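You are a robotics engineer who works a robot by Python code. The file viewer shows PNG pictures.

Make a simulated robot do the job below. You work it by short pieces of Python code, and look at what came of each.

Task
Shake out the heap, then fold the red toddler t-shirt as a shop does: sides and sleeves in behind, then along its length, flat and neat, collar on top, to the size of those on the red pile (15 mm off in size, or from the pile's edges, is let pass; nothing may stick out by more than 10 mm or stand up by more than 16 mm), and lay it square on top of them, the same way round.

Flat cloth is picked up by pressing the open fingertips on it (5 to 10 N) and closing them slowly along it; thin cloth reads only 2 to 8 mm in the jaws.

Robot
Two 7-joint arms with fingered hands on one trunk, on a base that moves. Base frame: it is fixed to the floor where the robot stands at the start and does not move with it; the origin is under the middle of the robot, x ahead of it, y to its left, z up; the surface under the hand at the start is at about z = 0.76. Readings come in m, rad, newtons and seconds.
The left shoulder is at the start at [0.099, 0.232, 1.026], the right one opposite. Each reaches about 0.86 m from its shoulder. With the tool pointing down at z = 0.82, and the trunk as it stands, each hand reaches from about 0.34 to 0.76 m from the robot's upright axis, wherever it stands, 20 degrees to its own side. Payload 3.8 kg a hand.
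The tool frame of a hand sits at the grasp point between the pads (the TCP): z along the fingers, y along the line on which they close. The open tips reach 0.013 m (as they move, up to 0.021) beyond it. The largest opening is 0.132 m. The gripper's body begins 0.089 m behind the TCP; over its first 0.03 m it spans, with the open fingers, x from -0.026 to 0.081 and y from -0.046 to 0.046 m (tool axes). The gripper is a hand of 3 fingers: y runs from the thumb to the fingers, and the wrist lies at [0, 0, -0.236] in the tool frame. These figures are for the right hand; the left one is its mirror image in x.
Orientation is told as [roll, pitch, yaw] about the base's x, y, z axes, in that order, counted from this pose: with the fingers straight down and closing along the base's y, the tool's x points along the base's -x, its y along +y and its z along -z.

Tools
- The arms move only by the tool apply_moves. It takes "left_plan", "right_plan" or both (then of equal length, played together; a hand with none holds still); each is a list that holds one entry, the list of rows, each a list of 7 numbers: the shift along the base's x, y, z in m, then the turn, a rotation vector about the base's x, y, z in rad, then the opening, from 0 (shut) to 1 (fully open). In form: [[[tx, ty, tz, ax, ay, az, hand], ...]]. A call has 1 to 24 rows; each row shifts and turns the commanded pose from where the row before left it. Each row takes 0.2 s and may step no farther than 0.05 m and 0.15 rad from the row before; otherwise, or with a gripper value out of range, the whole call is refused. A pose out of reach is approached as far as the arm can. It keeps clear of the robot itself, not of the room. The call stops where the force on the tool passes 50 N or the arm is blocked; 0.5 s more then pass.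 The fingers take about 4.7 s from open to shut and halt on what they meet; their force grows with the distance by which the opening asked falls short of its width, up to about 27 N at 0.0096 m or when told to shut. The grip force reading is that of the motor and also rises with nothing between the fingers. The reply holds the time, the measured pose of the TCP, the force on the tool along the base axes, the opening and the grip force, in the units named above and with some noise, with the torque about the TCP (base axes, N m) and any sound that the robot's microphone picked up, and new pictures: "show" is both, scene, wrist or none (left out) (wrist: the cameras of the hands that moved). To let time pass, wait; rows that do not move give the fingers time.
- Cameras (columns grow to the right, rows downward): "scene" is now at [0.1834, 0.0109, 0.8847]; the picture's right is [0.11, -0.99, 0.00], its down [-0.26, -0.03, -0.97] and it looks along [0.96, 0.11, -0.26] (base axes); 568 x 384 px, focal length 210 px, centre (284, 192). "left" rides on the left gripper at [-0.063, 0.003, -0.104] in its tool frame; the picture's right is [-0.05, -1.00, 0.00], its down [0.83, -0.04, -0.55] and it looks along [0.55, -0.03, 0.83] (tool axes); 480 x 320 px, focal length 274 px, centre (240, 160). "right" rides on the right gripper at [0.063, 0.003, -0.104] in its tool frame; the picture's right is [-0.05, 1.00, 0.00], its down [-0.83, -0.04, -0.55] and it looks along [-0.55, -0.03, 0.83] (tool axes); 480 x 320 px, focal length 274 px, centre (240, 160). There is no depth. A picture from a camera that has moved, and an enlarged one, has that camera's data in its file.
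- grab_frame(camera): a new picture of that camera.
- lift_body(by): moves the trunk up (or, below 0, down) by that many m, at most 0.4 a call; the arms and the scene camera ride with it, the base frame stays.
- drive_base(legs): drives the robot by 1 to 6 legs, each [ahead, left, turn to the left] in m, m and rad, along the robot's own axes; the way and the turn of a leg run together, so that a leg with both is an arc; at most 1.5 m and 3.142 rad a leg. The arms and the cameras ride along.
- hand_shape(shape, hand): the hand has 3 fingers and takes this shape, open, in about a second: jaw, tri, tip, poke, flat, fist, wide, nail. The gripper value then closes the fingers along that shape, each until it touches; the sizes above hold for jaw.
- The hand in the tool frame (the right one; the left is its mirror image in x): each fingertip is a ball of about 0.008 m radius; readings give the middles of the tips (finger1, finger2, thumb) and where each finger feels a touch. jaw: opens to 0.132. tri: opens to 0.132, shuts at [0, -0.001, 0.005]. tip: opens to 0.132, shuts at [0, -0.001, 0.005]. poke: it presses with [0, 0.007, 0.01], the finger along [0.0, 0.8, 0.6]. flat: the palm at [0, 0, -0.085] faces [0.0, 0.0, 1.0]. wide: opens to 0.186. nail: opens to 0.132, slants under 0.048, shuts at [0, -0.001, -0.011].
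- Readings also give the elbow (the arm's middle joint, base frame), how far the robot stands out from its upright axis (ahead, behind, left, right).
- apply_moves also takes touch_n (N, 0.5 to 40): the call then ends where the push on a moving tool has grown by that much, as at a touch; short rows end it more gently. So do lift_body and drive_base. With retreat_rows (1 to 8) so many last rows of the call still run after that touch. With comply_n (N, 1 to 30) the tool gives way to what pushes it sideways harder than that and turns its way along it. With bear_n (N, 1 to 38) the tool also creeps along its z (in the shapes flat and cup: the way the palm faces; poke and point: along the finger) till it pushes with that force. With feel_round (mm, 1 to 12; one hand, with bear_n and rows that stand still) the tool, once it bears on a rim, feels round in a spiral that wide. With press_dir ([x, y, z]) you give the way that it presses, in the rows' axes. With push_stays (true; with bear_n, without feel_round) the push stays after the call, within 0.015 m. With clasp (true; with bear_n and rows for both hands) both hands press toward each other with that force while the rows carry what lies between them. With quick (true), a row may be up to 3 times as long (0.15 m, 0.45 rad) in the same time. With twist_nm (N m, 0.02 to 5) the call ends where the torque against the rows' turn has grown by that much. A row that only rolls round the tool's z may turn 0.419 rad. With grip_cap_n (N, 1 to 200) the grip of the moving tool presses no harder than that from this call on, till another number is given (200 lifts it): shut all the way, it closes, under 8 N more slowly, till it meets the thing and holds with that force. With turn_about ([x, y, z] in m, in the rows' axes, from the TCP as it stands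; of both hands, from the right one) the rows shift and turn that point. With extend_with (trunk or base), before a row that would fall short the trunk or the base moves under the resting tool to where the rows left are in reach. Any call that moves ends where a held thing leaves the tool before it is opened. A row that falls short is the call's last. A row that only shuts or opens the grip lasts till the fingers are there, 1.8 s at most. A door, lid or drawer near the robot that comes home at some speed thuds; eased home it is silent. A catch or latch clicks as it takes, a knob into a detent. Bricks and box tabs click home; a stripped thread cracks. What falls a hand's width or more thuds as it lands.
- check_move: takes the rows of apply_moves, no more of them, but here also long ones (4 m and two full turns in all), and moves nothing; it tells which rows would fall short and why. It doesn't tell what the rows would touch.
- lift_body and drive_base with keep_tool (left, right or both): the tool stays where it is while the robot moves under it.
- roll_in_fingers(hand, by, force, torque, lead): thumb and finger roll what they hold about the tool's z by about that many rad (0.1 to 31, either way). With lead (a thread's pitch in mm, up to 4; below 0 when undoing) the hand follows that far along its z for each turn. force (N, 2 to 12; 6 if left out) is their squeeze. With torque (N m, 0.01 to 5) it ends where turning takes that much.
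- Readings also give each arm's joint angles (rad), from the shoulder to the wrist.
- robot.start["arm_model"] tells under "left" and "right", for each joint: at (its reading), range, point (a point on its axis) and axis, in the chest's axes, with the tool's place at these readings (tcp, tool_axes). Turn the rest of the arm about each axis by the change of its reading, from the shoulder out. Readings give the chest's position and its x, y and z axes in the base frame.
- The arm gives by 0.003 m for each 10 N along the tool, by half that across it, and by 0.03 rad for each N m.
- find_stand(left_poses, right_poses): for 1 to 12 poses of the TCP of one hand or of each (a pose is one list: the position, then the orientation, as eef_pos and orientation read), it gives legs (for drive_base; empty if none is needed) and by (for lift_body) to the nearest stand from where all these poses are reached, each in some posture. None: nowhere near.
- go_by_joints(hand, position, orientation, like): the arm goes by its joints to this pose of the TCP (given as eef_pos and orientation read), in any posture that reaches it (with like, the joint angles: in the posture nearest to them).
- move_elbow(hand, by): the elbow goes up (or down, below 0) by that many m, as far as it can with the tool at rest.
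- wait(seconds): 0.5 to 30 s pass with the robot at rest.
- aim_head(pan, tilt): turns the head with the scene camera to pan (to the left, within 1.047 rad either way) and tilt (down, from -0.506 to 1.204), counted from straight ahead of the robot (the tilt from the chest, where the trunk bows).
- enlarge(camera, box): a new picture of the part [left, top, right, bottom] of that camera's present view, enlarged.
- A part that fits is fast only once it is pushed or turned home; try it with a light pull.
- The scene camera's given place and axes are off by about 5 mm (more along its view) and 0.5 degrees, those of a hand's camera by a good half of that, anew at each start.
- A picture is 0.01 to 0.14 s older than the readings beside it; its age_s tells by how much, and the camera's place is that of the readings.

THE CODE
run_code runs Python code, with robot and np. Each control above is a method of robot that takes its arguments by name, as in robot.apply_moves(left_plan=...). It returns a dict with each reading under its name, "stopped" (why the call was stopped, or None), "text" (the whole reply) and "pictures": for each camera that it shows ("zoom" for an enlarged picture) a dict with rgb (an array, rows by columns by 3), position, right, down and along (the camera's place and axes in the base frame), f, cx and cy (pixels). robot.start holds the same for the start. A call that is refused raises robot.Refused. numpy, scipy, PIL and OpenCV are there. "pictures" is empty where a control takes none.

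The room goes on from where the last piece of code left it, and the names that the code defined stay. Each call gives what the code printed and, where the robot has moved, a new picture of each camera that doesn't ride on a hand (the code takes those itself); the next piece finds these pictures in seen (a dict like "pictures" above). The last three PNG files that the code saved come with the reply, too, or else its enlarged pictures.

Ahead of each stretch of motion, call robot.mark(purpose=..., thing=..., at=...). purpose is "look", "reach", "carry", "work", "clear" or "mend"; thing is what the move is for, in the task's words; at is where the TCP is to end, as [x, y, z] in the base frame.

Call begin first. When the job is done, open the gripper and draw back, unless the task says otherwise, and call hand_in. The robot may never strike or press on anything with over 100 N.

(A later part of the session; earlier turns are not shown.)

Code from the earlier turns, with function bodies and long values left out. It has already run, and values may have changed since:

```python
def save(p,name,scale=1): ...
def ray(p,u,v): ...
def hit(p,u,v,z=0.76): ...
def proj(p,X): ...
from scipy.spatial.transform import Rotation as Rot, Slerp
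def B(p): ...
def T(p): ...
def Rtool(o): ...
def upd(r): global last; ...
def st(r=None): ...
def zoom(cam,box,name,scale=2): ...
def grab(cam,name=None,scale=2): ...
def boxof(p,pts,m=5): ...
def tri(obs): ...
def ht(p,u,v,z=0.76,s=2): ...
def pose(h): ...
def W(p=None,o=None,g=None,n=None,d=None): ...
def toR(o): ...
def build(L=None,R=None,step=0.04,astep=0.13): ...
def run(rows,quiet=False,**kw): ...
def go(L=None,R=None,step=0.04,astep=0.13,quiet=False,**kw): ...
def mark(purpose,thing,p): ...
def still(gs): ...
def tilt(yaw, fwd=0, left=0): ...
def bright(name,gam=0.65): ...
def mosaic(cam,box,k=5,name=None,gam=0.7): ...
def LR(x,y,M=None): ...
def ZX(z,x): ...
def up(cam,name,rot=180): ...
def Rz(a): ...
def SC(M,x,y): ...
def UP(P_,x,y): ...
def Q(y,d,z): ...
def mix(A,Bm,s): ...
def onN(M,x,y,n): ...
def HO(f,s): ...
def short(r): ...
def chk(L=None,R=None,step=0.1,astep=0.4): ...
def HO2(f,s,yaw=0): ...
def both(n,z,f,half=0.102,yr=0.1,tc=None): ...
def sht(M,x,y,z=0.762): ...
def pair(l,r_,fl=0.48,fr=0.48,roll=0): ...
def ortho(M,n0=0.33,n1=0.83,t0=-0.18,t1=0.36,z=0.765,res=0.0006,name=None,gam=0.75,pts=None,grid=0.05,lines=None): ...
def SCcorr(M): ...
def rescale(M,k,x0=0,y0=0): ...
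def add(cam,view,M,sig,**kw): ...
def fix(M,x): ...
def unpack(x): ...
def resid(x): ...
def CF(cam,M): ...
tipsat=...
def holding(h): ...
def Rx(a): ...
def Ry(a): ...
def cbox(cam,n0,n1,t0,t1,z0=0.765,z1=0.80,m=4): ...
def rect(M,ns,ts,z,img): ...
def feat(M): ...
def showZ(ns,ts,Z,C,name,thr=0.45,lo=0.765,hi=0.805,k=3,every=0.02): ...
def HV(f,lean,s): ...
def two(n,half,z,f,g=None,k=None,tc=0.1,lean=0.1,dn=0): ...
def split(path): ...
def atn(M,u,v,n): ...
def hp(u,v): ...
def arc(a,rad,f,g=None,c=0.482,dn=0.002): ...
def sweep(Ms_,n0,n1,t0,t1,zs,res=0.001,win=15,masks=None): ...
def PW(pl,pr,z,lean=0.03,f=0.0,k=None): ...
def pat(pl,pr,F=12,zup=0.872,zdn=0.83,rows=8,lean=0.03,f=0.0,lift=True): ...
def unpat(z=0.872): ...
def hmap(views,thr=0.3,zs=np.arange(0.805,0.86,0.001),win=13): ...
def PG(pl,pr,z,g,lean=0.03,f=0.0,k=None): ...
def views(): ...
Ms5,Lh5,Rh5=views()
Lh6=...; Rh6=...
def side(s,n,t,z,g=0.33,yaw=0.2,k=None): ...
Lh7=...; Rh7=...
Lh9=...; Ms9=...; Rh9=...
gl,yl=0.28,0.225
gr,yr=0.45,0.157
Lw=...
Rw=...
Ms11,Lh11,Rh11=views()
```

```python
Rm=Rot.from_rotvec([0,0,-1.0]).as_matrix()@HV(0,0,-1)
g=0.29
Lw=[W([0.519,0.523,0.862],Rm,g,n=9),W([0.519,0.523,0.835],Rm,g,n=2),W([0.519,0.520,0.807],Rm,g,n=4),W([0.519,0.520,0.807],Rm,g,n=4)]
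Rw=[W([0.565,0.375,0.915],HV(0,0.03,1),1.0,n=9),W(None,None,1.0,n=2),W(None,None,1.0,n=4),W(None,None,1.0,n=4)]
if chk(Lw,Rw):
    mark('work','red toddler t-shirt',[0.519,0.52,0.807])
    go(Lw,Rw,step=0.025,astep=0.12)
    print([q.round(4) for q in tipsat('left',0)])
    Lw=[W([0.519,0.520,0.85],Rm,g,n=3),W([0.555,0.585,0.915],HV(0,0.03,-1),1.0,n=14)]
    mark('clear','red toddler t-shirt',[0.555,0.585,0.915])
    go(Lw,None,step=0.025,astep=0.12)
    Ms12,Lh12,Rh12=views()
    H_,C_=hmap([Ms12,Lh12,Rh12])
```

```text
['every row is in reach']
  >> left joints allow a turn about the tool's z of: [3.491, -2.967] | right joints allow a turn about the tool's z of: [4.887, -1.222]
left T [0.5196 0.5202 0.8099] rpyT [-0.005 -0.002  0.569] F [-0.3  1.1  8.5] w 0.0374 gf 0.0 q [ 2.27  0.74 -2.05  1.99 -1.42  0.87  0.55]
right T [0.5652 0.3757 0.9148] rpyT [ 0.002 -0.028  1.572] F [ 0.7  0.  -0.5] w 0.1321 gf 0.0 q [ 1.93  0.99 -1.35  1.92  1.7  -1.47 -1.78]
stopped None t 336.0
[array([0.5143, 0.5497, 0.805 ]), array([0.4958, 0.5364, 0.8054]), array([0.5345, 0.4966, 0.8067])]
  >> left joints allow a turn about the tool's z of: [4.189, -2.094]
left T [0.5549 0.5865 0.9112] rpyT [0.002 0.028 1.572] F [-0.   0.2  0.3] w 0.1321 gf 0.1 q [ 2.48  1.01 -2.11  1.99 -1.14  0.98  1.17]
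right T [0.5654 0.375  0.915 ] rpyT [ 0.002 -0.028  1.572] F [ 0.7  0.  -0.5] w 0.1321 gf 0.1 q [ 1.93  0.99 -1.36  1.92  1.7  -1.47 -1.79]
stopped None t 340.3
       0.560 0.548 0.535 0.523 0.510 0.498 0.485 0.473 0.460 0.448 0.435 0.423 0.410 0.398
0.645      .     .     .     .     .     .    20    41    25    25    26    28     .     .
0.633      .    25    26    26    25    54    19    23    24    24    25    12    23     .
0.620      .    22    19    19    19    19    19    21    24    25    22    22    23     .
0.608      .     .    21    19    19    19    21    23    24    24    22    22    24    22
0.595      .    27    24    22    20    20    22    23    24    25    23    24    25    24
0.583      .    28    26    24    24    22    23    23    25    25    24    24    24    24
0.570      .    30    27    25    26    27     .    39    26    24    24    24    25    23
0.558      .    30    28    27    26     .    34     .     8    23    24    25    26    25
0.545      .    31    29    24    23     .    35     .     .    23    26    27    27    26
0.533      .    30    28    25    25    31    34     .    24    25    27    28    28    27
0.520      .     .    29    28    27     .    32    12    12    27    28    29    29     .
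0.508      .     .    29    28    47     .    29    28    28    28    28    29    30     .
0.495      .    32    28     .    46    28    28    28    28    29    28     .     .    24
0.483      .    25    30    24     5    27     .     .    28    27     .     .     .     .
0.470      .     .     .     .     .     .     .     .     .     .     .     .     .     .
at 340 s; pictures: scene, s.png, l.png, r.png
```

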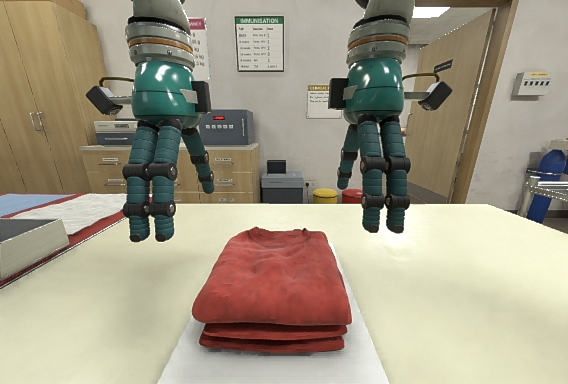

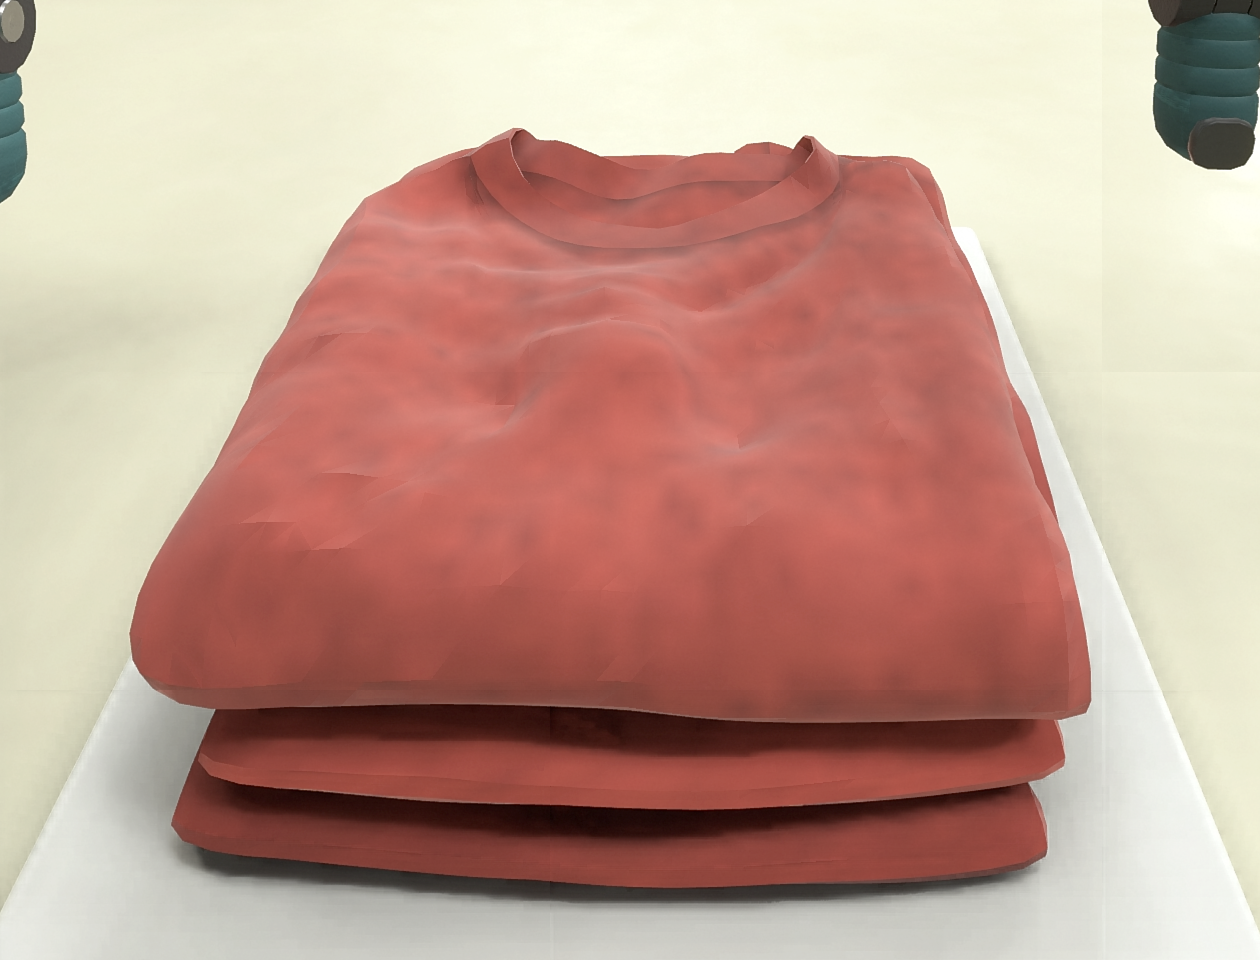

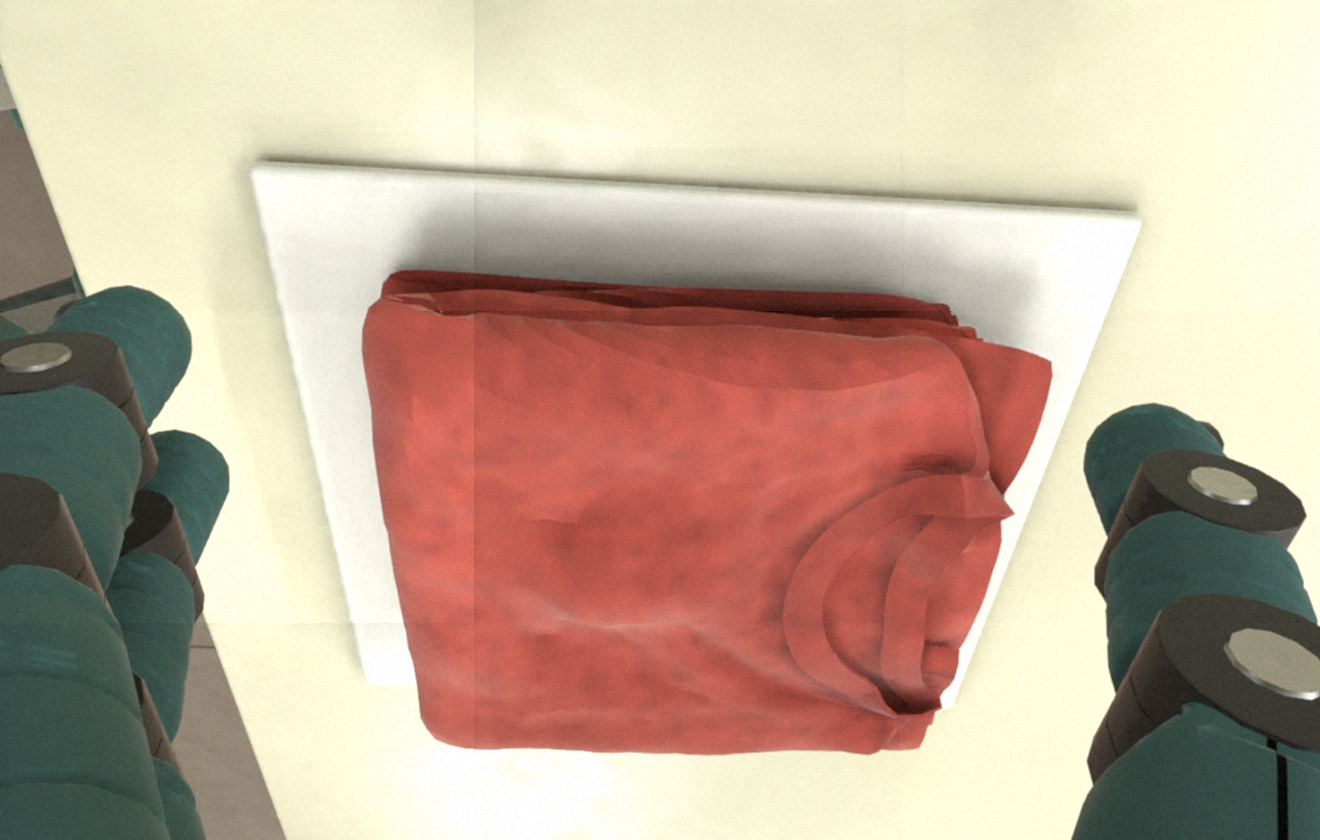

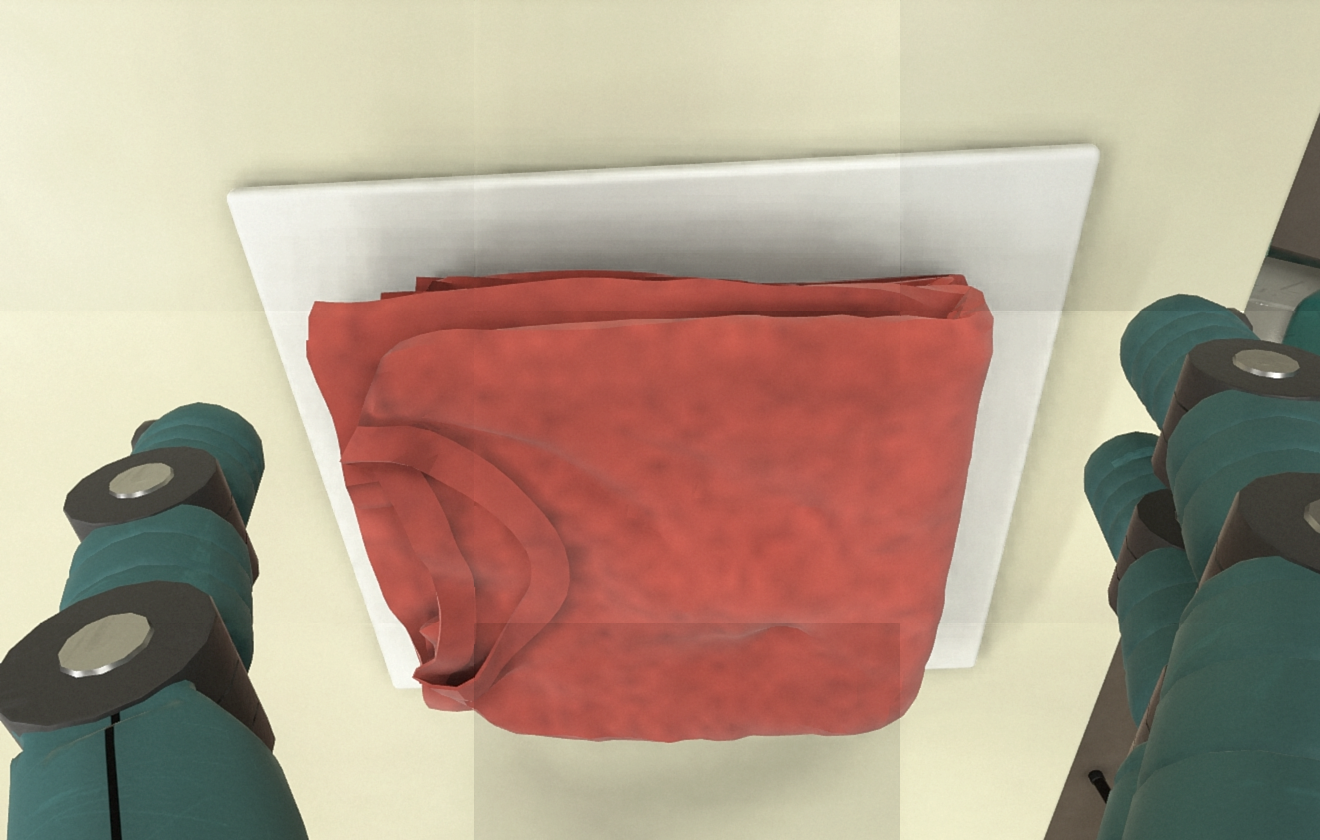

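```python
print('neckL',tri([(Ms12,516,128),(Lh12,1014,515),(Rh12,413,677)]))
print('neckR',tri([(Ms12,808,136),(Lh12,941,707),(Rh12,341,462)]))
print('hemL',tri([(Lh12,1051,362),(Rh12,427,708)]),'hemR',tri([(Lh12,919,748),(Rh12,315,302)]))
print('foldL',tri([(Ms12,131,640),(Lh12,376,302)]),'foldR',tri([(Ms12,1090,708),(Rh12,978,289)]))
print('hem line',[T(hit(Lh12,u,v,0.812))[:2].round(4) for u,v in[(1035,420),(1005,492),(1000,545),(975,610)]],[T(hit(Rh12,u,v,0.812))[:2].round(4) for u,v in[(307,350),(330,410),(362,540),(392,605)]])
print('shoulders',[T(hit(Lh12,u,v,0.818))[:2].round(4) for u,v in[(950,348),(972,390),(985,450)]],[T(hit(Rh12,u,v,0.818))[:2].round(4) for u,v in[(390,350),(368,395)]])
print('fold line',[T(hit(Lh12,u,v,0.812))[:2].round(4) for u,v in[(362,350),(385,510),(413,650)]],[T(hit(Rh12,u,v,0.812))[:2].round(4) for u,v in[(993,330),(968,480),(940,630)]])
print('pile top hem L,R',T(hit(Lh12,975,328,0.795))[:2].round(4),T(hit(Rh12,381,293,0.793))[:2].round(4),'lower',T(hit(Lh12,948,305,0.778))[:2].round(4),T(hit(Rh12,417,277,0.776))[:2].round(4))
print('pile fold',[T(hit(Ms12,u,v,0.793)).round(4) for u,v in[(199,760),(1064,765),(680,803)]],'lower',[T(hit(Ms12,u,v,0.779)).round(4) for u,v in[(172,826),(1047,850),(700,884)]])
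print('L edge',[T(hit(Lh12,u,v,0.802))[:2].round(4) for u,v in[(480,289),(620,304),(740,311),(850,322)]],'R edge',[T(hit(Rh12,u,v,0.803))[:2].round(4) for u,v in[(450,292),(570,278),(700,279),(850,285)]])
```

```text
neckL (array([0.6559, 0.5183, 0.8289]), array([0.002 , 0.0013, 0.0014]))
neckR (array([0.6577, 0.4314, 0.8259]), array([0.0002, 0.0004, 0.0005]))
hemL (array([0.6628, 0.5548, 0.8097]), array([0.0013, 0.0013])) hemR (array([0.6607, 0.3909, 0.8114]), array([0.002, 0.002]))
foldL (array([0.4821, 0.565 , 0.8152]), array([0.0007, 0.0007])) foldR (array([0.4811, 0.3973, 0.804 ]), array([0.0011, 0.0011]))
hem line [array([0.6614, 0.538 ]), array([0.6603, 0.5128]), array([0.6647, 0.4923]), array([0.6645, 0.4641])] [array([0.6644, 0.4038]), array([0.6634, 0.4228]), array([0.6666, 0.4707]), array([0.6637, 0.4994])]
shoulders [array([0.6294, 0.5617]), array([0.6384, 0.5498]), array([0.6471, 0.531 ])] [array([0.6395, 0.402 ]), array([0.6487, 0.4152])]
fold line [array([0.4748, 0.5501]), array([0.4733, 0.4961]), array([0.4743, 0.4347])] [array([0.4787, 0.4067]), array([0.477 , 0.4562]), array([0.476 , 0.5203])]
pile top hem L,R [0.6443 0.5574] [0.6474 0.3961] lower [0.6415 0.557 ] [0.6417 0.3983]
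pile fold [array([0.4783, 0.5534, 0.793 ]), array([0.4787, 0.4005, 0.793 ]), array([0.4711, 0.468 , 0.793 ])] lower [array([0.477 , 0.5594, 0.779 ]), array([0.474 , 0.4036, 0.779 ]), array([0.4677, 0.4646, 0.779 ])]
L edge [array([0.5056, 0.5649]), array([0.5432, 0.5625]), array([0.576 , 0.5622]), array([0.6065, 0.5605])] R edge [array([0.6248, 0.3927]), array([0.5917, 0.3903]), array([0.5567, 0.3923]), array([0.5161, 0.3959])]
at 340 s; pictures: none, as the robot has not moved
```

```python
def side(s,n,t,z,g=0.33,yaw=0.2,k=None,lean=0.03):
    Rm=Rot.from_rotvec([0,0,s*yaw]).as_matrix()@HV(0,lean,s)
    hy=0.008+g*0.066
    fs=[Rm@np.array([a,hy,0.0055]) for a in(0.012,-0.012)]
    fi=max(fs,key=lambda q:s*q[1]);th=Rm@np.array([0,-hy,0.004])
    p=np.array([n,t,z])-(fi+th)/2
    return W(list(p),Rm,g,n=k)
g=0.56
SL=lambda n,t,z,k=None:side(-1,n,t,z,g,0.172,k,0.15)
SR=lambda n,t,z,k=None:side(1,n,t,z,g,0.075,k,0.15)
Lw=[SL(0.555,0.586,0.84,9),SL(0.555,0.585,0.803,3),SL(0.555,0.5615,0.803,6),SL(0.552,0.5612,0.807,2),SL(0.540,0.5612,0.807,6)]
Rw=[SR(0.555,0.372,0.84,9),SR(0.555,0.373,0.803,3),SR(0.555,0.395,0.803,6),SR(0.552,0.3953,0.807,2),SR(0.540,0.3953,0.807,6)]
if chk(Lw,Rw):
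    mark('reach','red toddler t-shirt',Lw[2]['p'])
    go(Lw[:3],Rw[:3],step=0.02,astep=0.08,quiet=True)
    mark('carry','red toddler t-shirt',Lw[-1]['p'])
    go(Lw[3:],Rw[3:],step=0.02,astep=0.08)
    for h in('left','right'): print(h,[q.round(4) for q in tipsat(h,0)])
    Ms13=CF('scene',mosaic('scene',[170,205,380,365],6,'s.png',gam=0.8))
    Lh13=CF('left',mosaic('left',[0,40,480,280],3,'l.png',gam=0.9));Rh13=CF('right',mosaic('right',[0,40,480,280],3,'r.png',gam=0.9))
```

```text
Traceback (most recent call last):
  File "code151", line 14, in <module>
    if chk(Lw,Rw):
       ~~~^^^^^^^
  File "code42", line 5, in chk
    r=robot.check_move(**{h+'_plan':[v] for h,v in rows.items()});short(r);return 'fall short' not in r['text']
Refused: the rows must be a list of 1 to 24 entries
at 340 s; pictures: none, as the robot has not moved
```

```python
co=lambda ws:[dict(w,n=None) for w in ws]
if chk(co(Lw),co(Rw)):
    mark('reach','red toddler t-shirt',Lw[2]['p'])
    go(Lw[:3],Rw[:3],step=0.02,astep=0.08,quiet=True)
    mark('carry','red toddler t-shirt',Lw[-1]['p'])
    go(Lw[3:],Rw[3:],step=0.02,astep=0.08)
    for h in('left','right'): print(h,[q.round(4) for q in tipsat(h,0)])
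    Ms13=CF('scene',mosaic('scene',[170,205,380,365],6,'s.png',gam=0.8))
    Lh13=CF('left',mosaic('left',[0,40,480,280],3,'l.png',gam=0.9));Rh13=CF('right',mosaic('right',[0,40,480,280],3,'r.png',gam=0.9))
```

```text
['every row is in reach']
  >> left joints allow a turn about the tool's z of: [4.014, -2.269] | right joints allow a turn about the tool's z of: [4.887, -1.047]
  >> left joints allow a turn about the tool's z of: [4.014, -2.269] | right joints allow a turn about the tool's z of: [4.887, -1.047]
left T [0.5418 0.5675 0.8109] rpyT [-0.003  0.145  1.396] F [0.1 0.  0.1] w 0.0735 gf 0.0 q [ 2.25  0.94 -2.15  2.   -1.33  0.72  1.1 ]
right T [0.5401 0.3884 0.8108] rpyT [ 0.003 -0.154  1.642] F [ 0.8 -0.1 -0.2] w 0.0743 gf 0.1 q [ 1.71  0.97 -1.43  1.99  1.5  -1.22 -1.81]
stopped None t 346.3
left [array([0.4993, 0.586 , 0.8044]), array([0.4953, 0.5625, 0.8075]), array([0.5866, 0.5595, 0.8077])]
right [array([0.4962, 0.3744, 0.8045]), array([0.4955, 0.3974, 0.8082]), array([0.5863, 0.3919, 0.8067])]
at 346 s; pictures: scene, s.png, l.png, r.png
```

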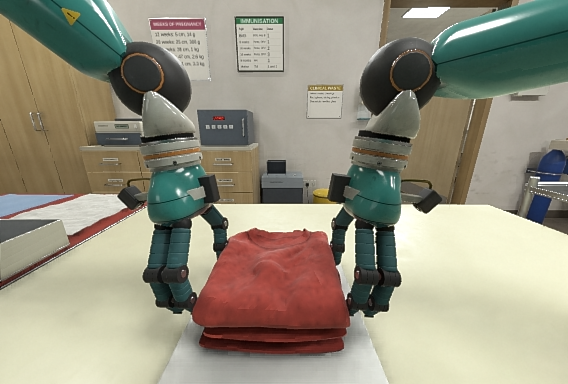

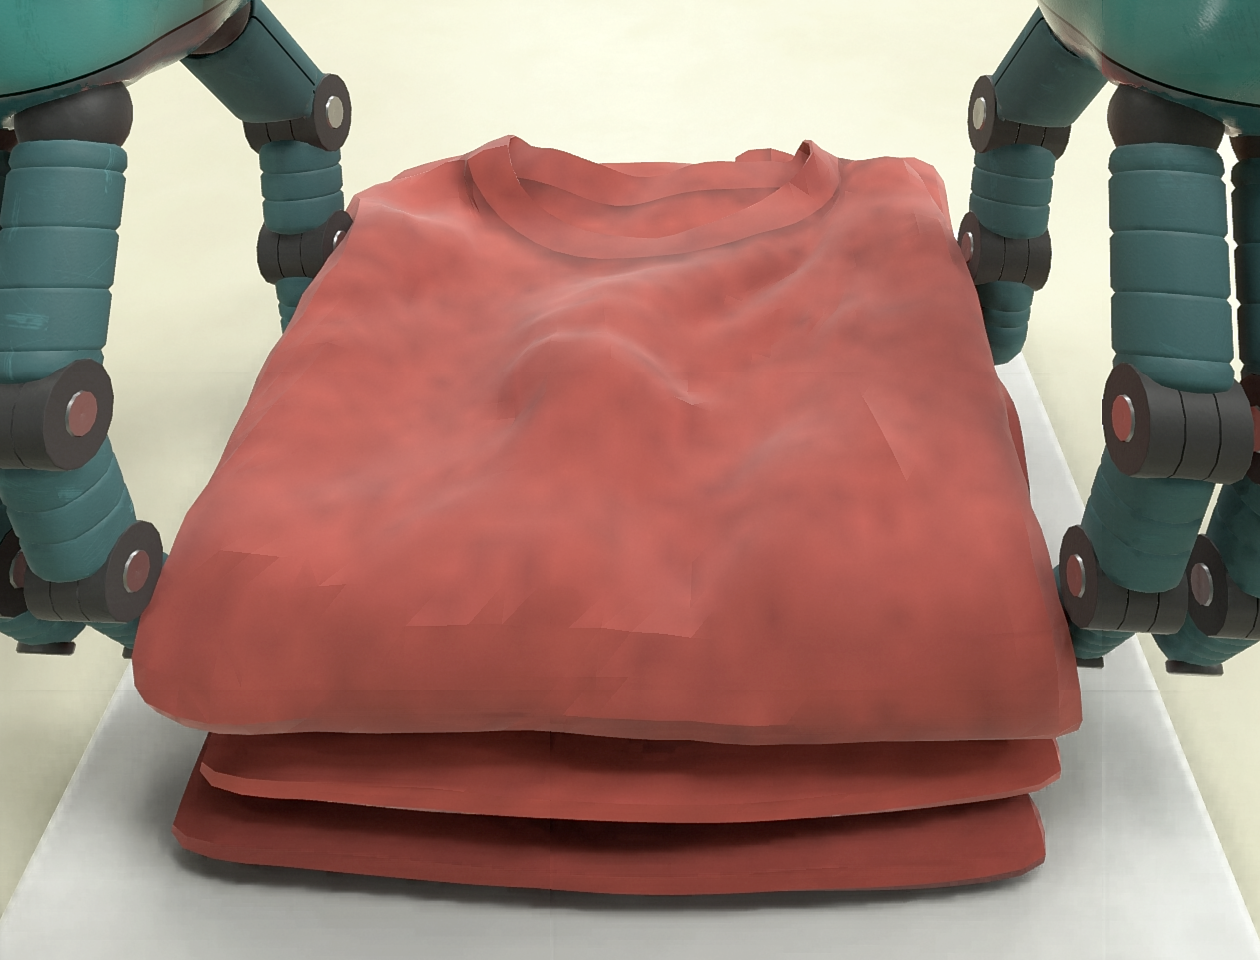

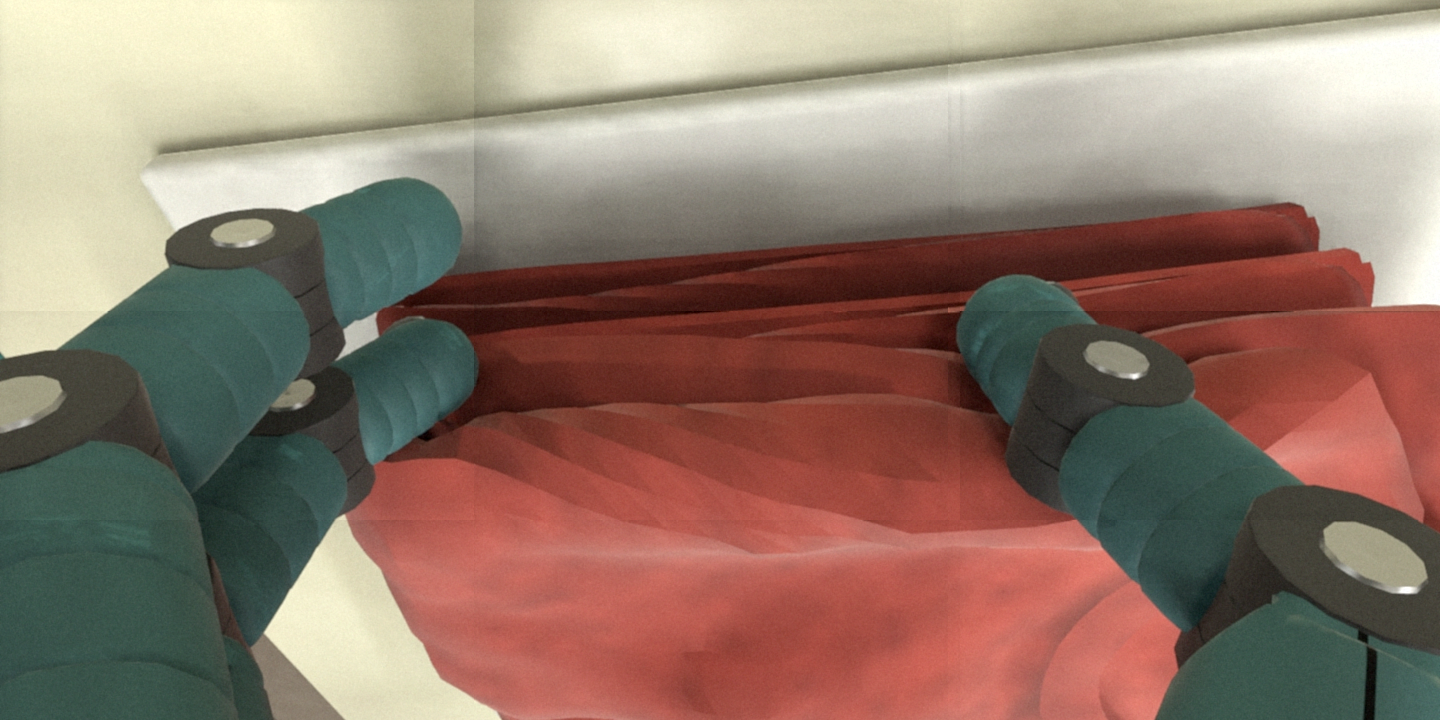

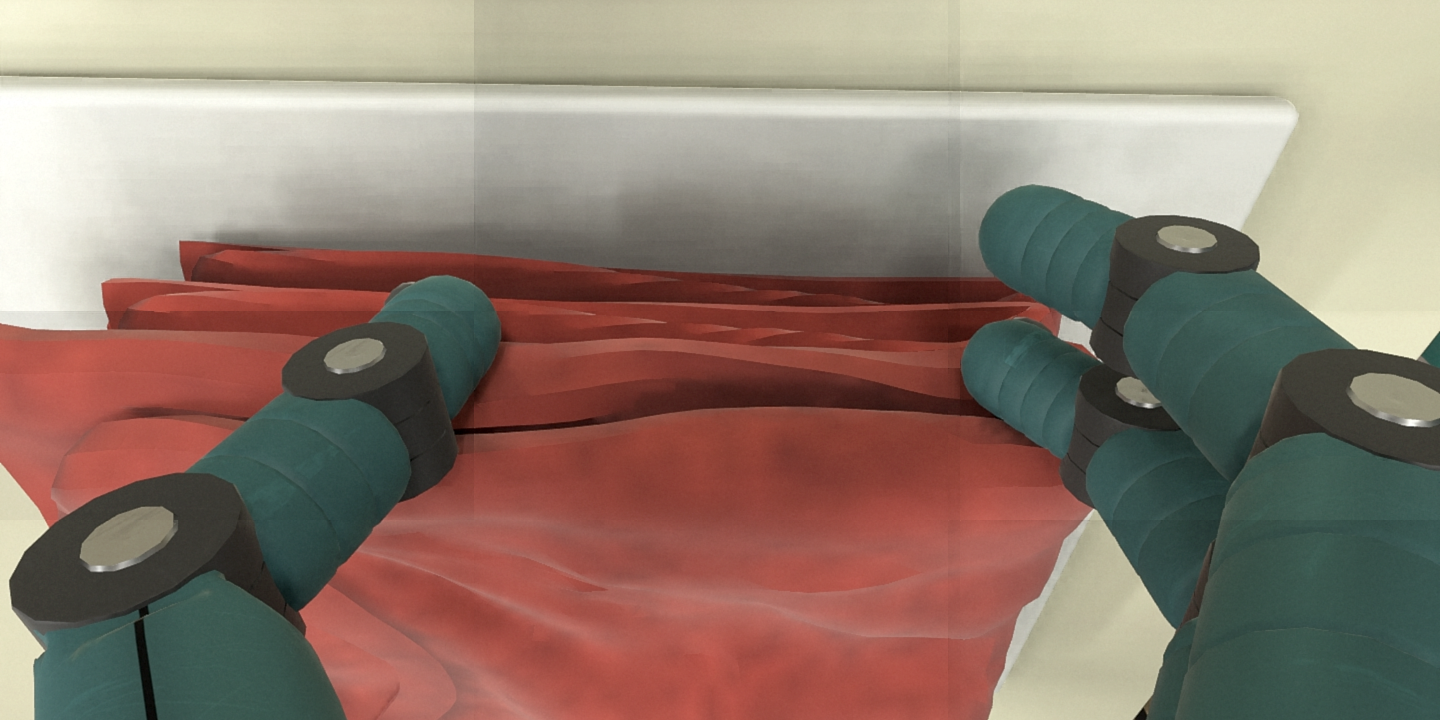

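```python
Lw=[SL(0.541,0.556,0.8045,4),SL(0.532,0.556,0.806,6)]
Rw=[SR(0.541,0.400,0.8045,4),SR(0.532,0.400,0.806,6)]
if chk(co(Lw),co(Rw)):
    mark('carry','red toddler t-shirt',Lw[-1]['p'])
    go(Lw,Rw,step=0.02,astep=0.08)
    for h in('left','right'): print(h,[q.round(4) for q in tipsat(h,0)])
    Ms14=CF('scene',mosaic('scene',[170,205,380,365],6,'s.png',gam=0.8))
    Lh14=CF('left',mosaic('left',[0,40,480,280],3,'l.png',gam=0.9));Rh14=CF('right',mosaic('right',[0,40,480,280],3,'r.png',gam=0.9))
```

```text
['every row is in reach']
  >> left joints allow a turn about the tool's z of: [4.189, -2.269] | right joints allow a turn about the tool's z of: [4.712, -1.222]
left T [0.5327 0.5628 0.8108] rpyT [-0.005  0.153  1.405] F [0.3 0.6 0.2] w 0.0741 gf 0.2 q [ 2.26  0.94 -2.15  2.03 -1.36  0.7   1.15]
right T [0.5324 0.3935 0.811 ] rpyT [-0.003 -0.143  1.651] F [ 0.9 -0.1 -0.4] w 0.0743 gf 0.0 q [ 1.72  0.96 -1.44  2.02  1.48 -1.23 -1.77]
stopped None t 348.6
left [array([0.4901, 0.5808, 0.8042]), array([0.4863, 0.5574, 0.8074]), array([0.5776, 0.5552, 0.8077])]
right [array([0.4887, 0.3791, 0.8045]), array([0.4877, 0.4021, 0.808 ]), array([0.5786, 0.3974, 0.8072])]
at 349 s; pictures: scene, s.png, l.png, r.png
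```

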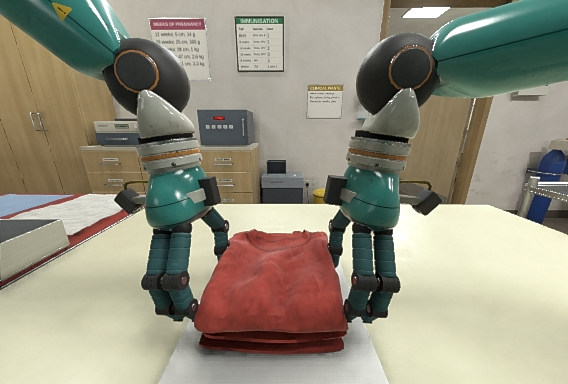

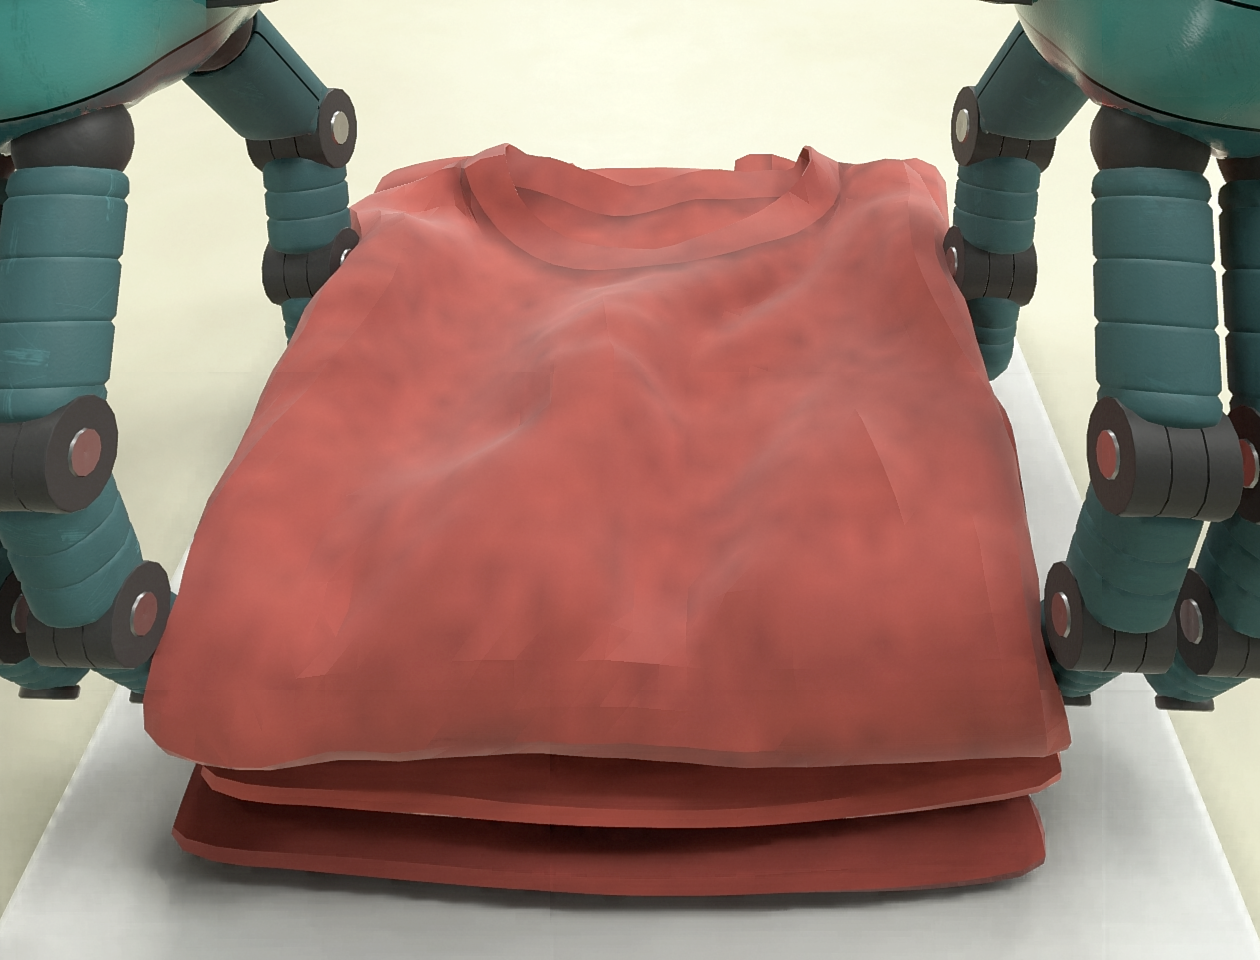

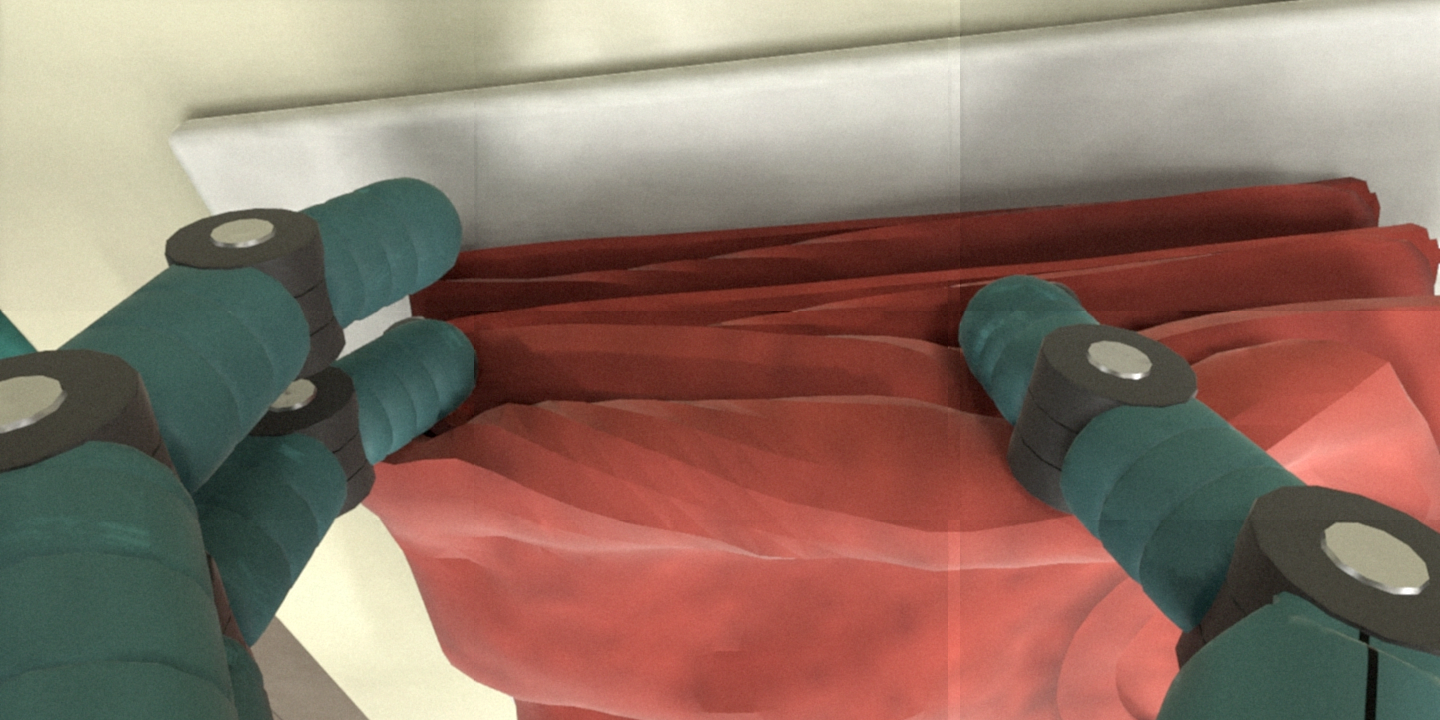

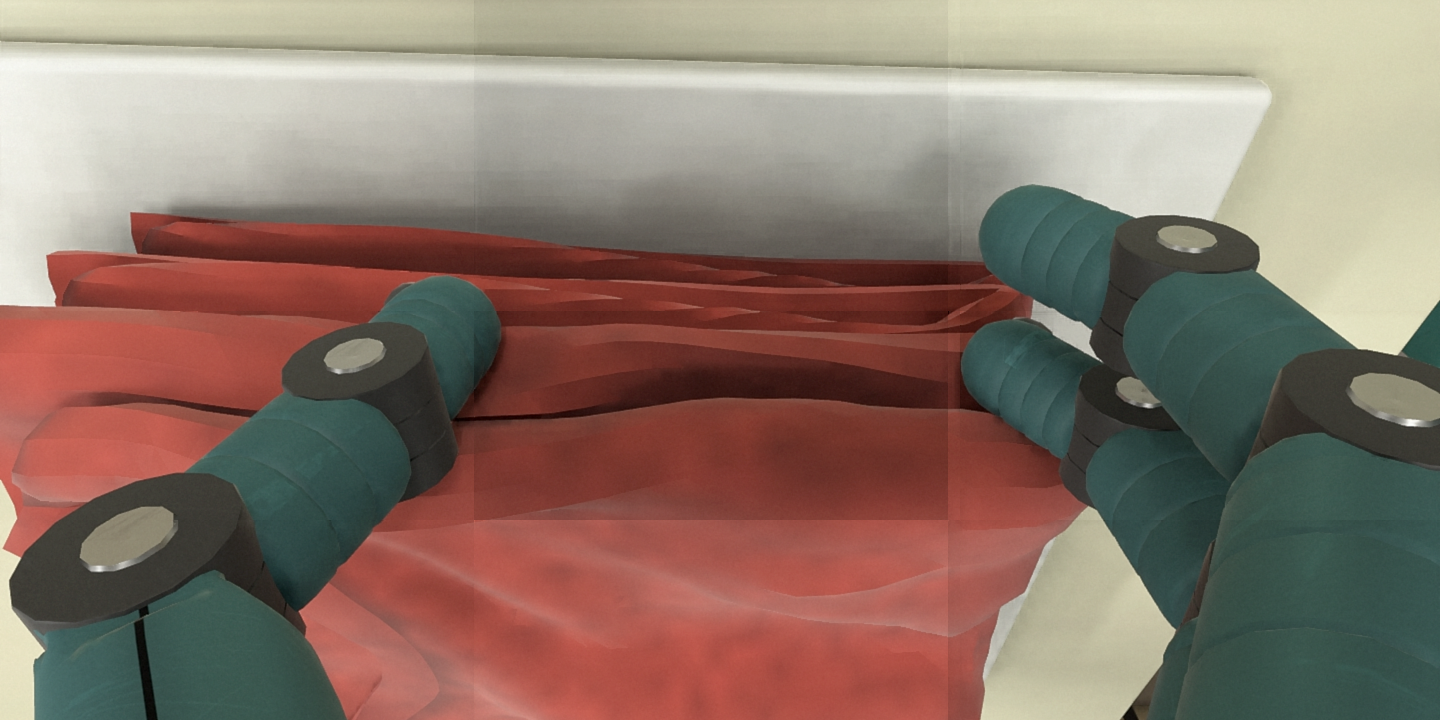

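```python
Lw=[SL(0.524,0.556,0.807,6)]
Rw=[SR(0.522,0.400,0.807,6)]
if chk(co(Lw),co(Rw)):
    mark('carry','red toddler t-shirt',Lw[-1]['p'])
    go(Lw,Rw,step=0.02,astep=0.08)
    Ms15=CF('scene',mosaic('scene',[170,205,380,365],6,'s.png',gam=0.8))
    Lh15=CF('left',mosaic('left',[0,40,480,280],3,'l.png',gam=0.9));Rh15=CF('right',mosaic('right',[0,40,480,280],3,'r.png',gam=0.9))
```

```text
['every row is in reach']
  >> left joints allow a turn about the tool's z of: [4.189, -2.094] | right joints allow a turn about the tool's z of: [4.712, -1.222]
left T [0.5261 0.5629 0.8103] rpyT [0.005 0.145 1.398] F [0.3 0.3 0.2] w 0.0739 gf 0.0 q [ 2.26  0.93 -2.15  2.04 -1.36  0.7   1.16]
right T [0.5224 0.3936 0.8103] rpyT [-0.005 -0.154  1.642] F [ 1.  -0.2 -0.4] w 0.0743 gf 0.0 q [ 1.71  0.97 -1.44  2.06  1.46 -1.22 -1.73]
stopped None t 350.4
at 350 s; pictures: scene, s.png, l.png, r.png
```

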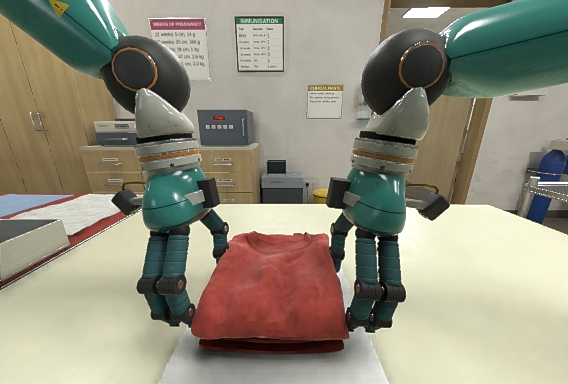

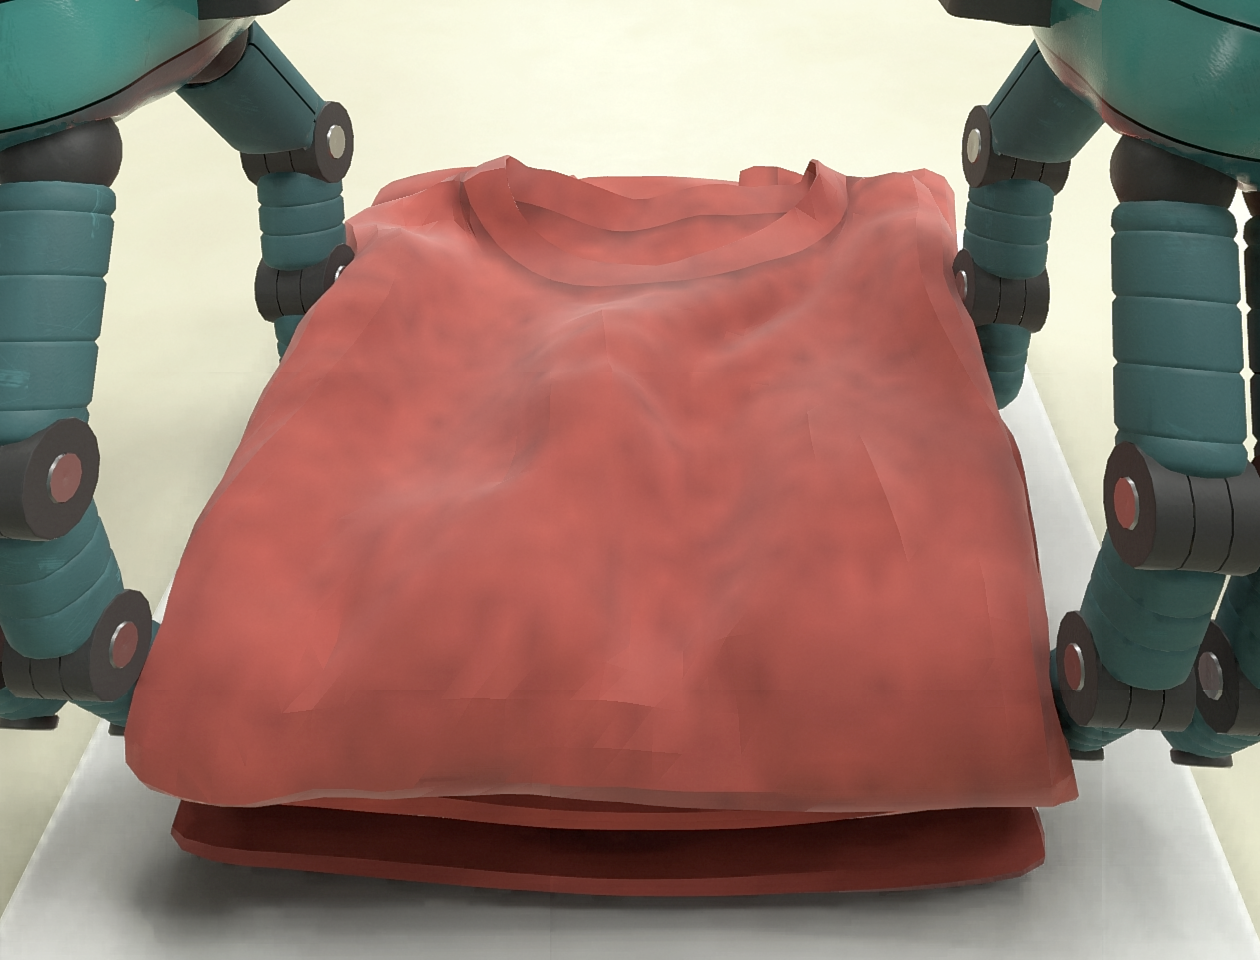

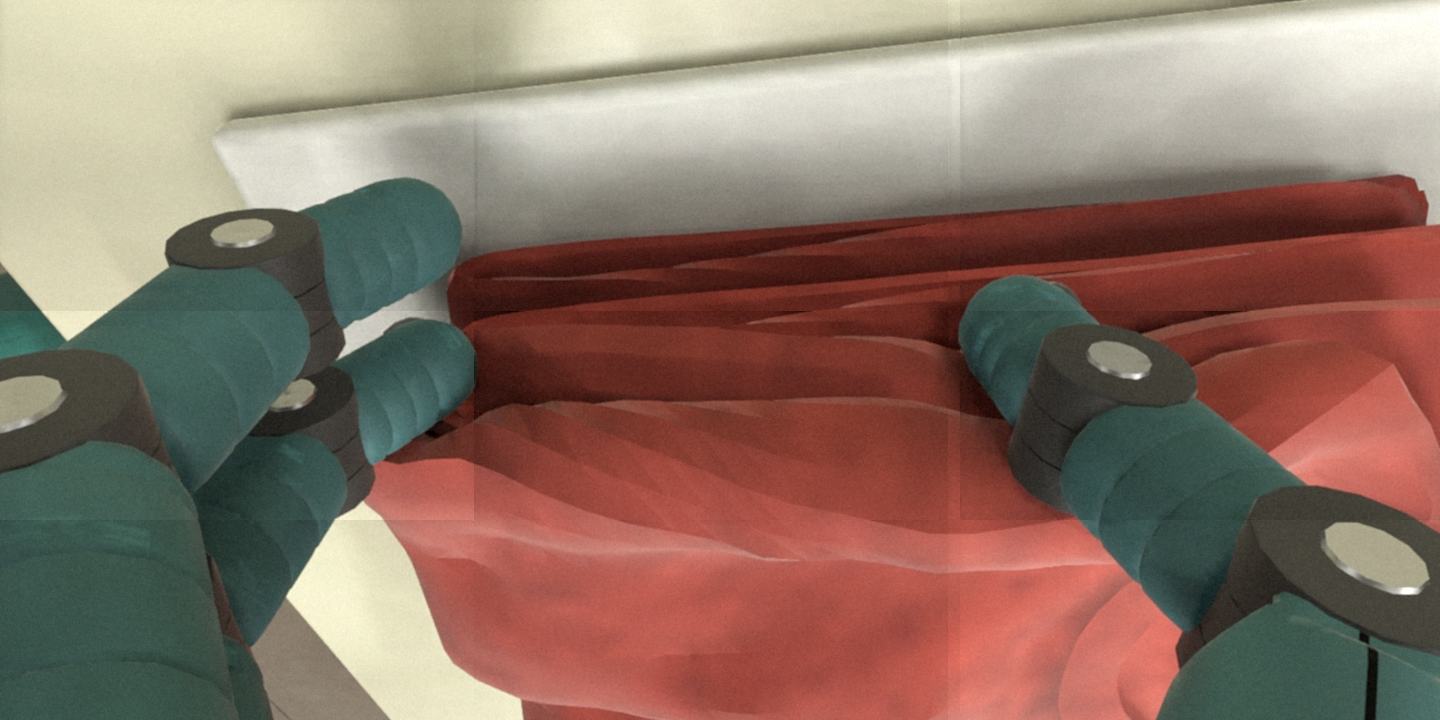

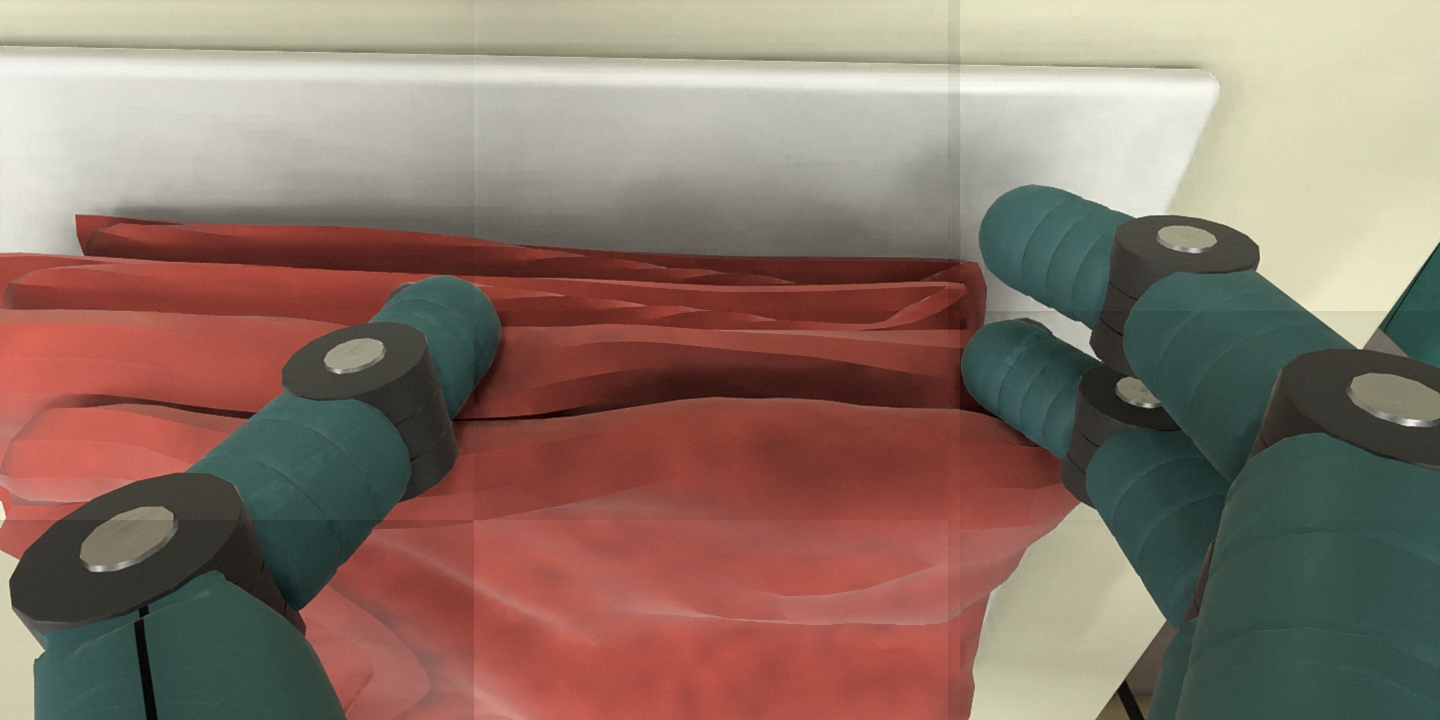

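```python
Lw=[SL(0.526,0.558,0.806,2),SL(0.526,0.584,0.806,4),W([0.53,0.585,0.85],HV(0,0.08,-1),0.67),W([0.54,0.555,0.89],HV(0,0.03,-1),0.67)]
Rw=[SR(0.524,0.398,0.806,2),SR(0.524,0.373,0.806,4),W([0.53,0.372,0.85],HV(0,0.08,1),0.67),W([0.54,0.405,0.89],HV(0,0.03,1),0.67)]
if chk(co(Lw),co(Rw)):
    mark('clear','red toddler t-shirt',Lw[-1]['p'])
    go(Lw,Rw,step=0.02,astep=0.08)
    Ms16,Lh16,Rh16=views()
    H_,C_=hmap([Ms16,Lh16,Rh16])
```

```text
['every row is in reach']
  >> left joints allow a turn about the tool's z of: [4.363, -2.094] | right joints allow a turn about the tool's z of: [4.712, -1.222]
left T [0.5391 0.5541 0.8907] rpyT [0.002 0.033 1.569] F [-0.   0.1  0.3] w 0.0855 gf 0.0 q [ 2.46  0.92 -2.1   2.02 -1.17  0.91  1.29]
right T [0.5402 0.4052 0.8904] rpyT [ 0.009 -0.028  1.572] F [ 0.8 -0.3 -0.4] w 0.0859 gf 0.0 q [ 1.92  0.9  -1.38  1.96  1.66 -1.43 -1.66]
stopped None t 353.3
       0.560 0.548 0.535 0.523 0.510 0.498 0.485 0.473 0.460 0.448 0.435 0.423 0.410 0.398
0.645      .     .     .     .     .     .     .     .     .     .     .     .     .     .
0.633      .     .     .    27    27     6     .     .     5    24    27    29     .     .
0.620      .    22    24    12    24    18    18    22    23    24    24    12    27     .
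0.608      .     .    20    19    18    18    18    20    22    24    22    22    26    25
0.595      .    29    21    19    19    19    21    23    25    25    23    23    27    26
0.583      .    31    27    20    20    20    22    24    25    25    24    24    28    27
0.570      5    31    30    22    21    21    23    25    26    27    25    24    26    27
0.558      .    33    27    23    24    40     .    41    25    25    25    25    27    26
0.545      .    32    28    25     .     .    35     .    24    25    26    28    28    26
0.533     16    33    31    27    24    36    35    24    24    25    28    29    29    26
0.520      .    33     7    25    25    25    35     .    24    29    29    29    29    27
0.508      .     5    30    28    28     .    12     .    23     .    30    30    30     5
0.495      .     6    30    29    29     .     .    19     .     .    29    29    29     .
0.483      .    33    29     .     .    59    28    19    19    27    28    28    26     .
0.470      .    28    29     .     .    27     .    20    22    23    23    13    26     .
at 353 s; pictures: scene, s.png, l.png, r.png
```

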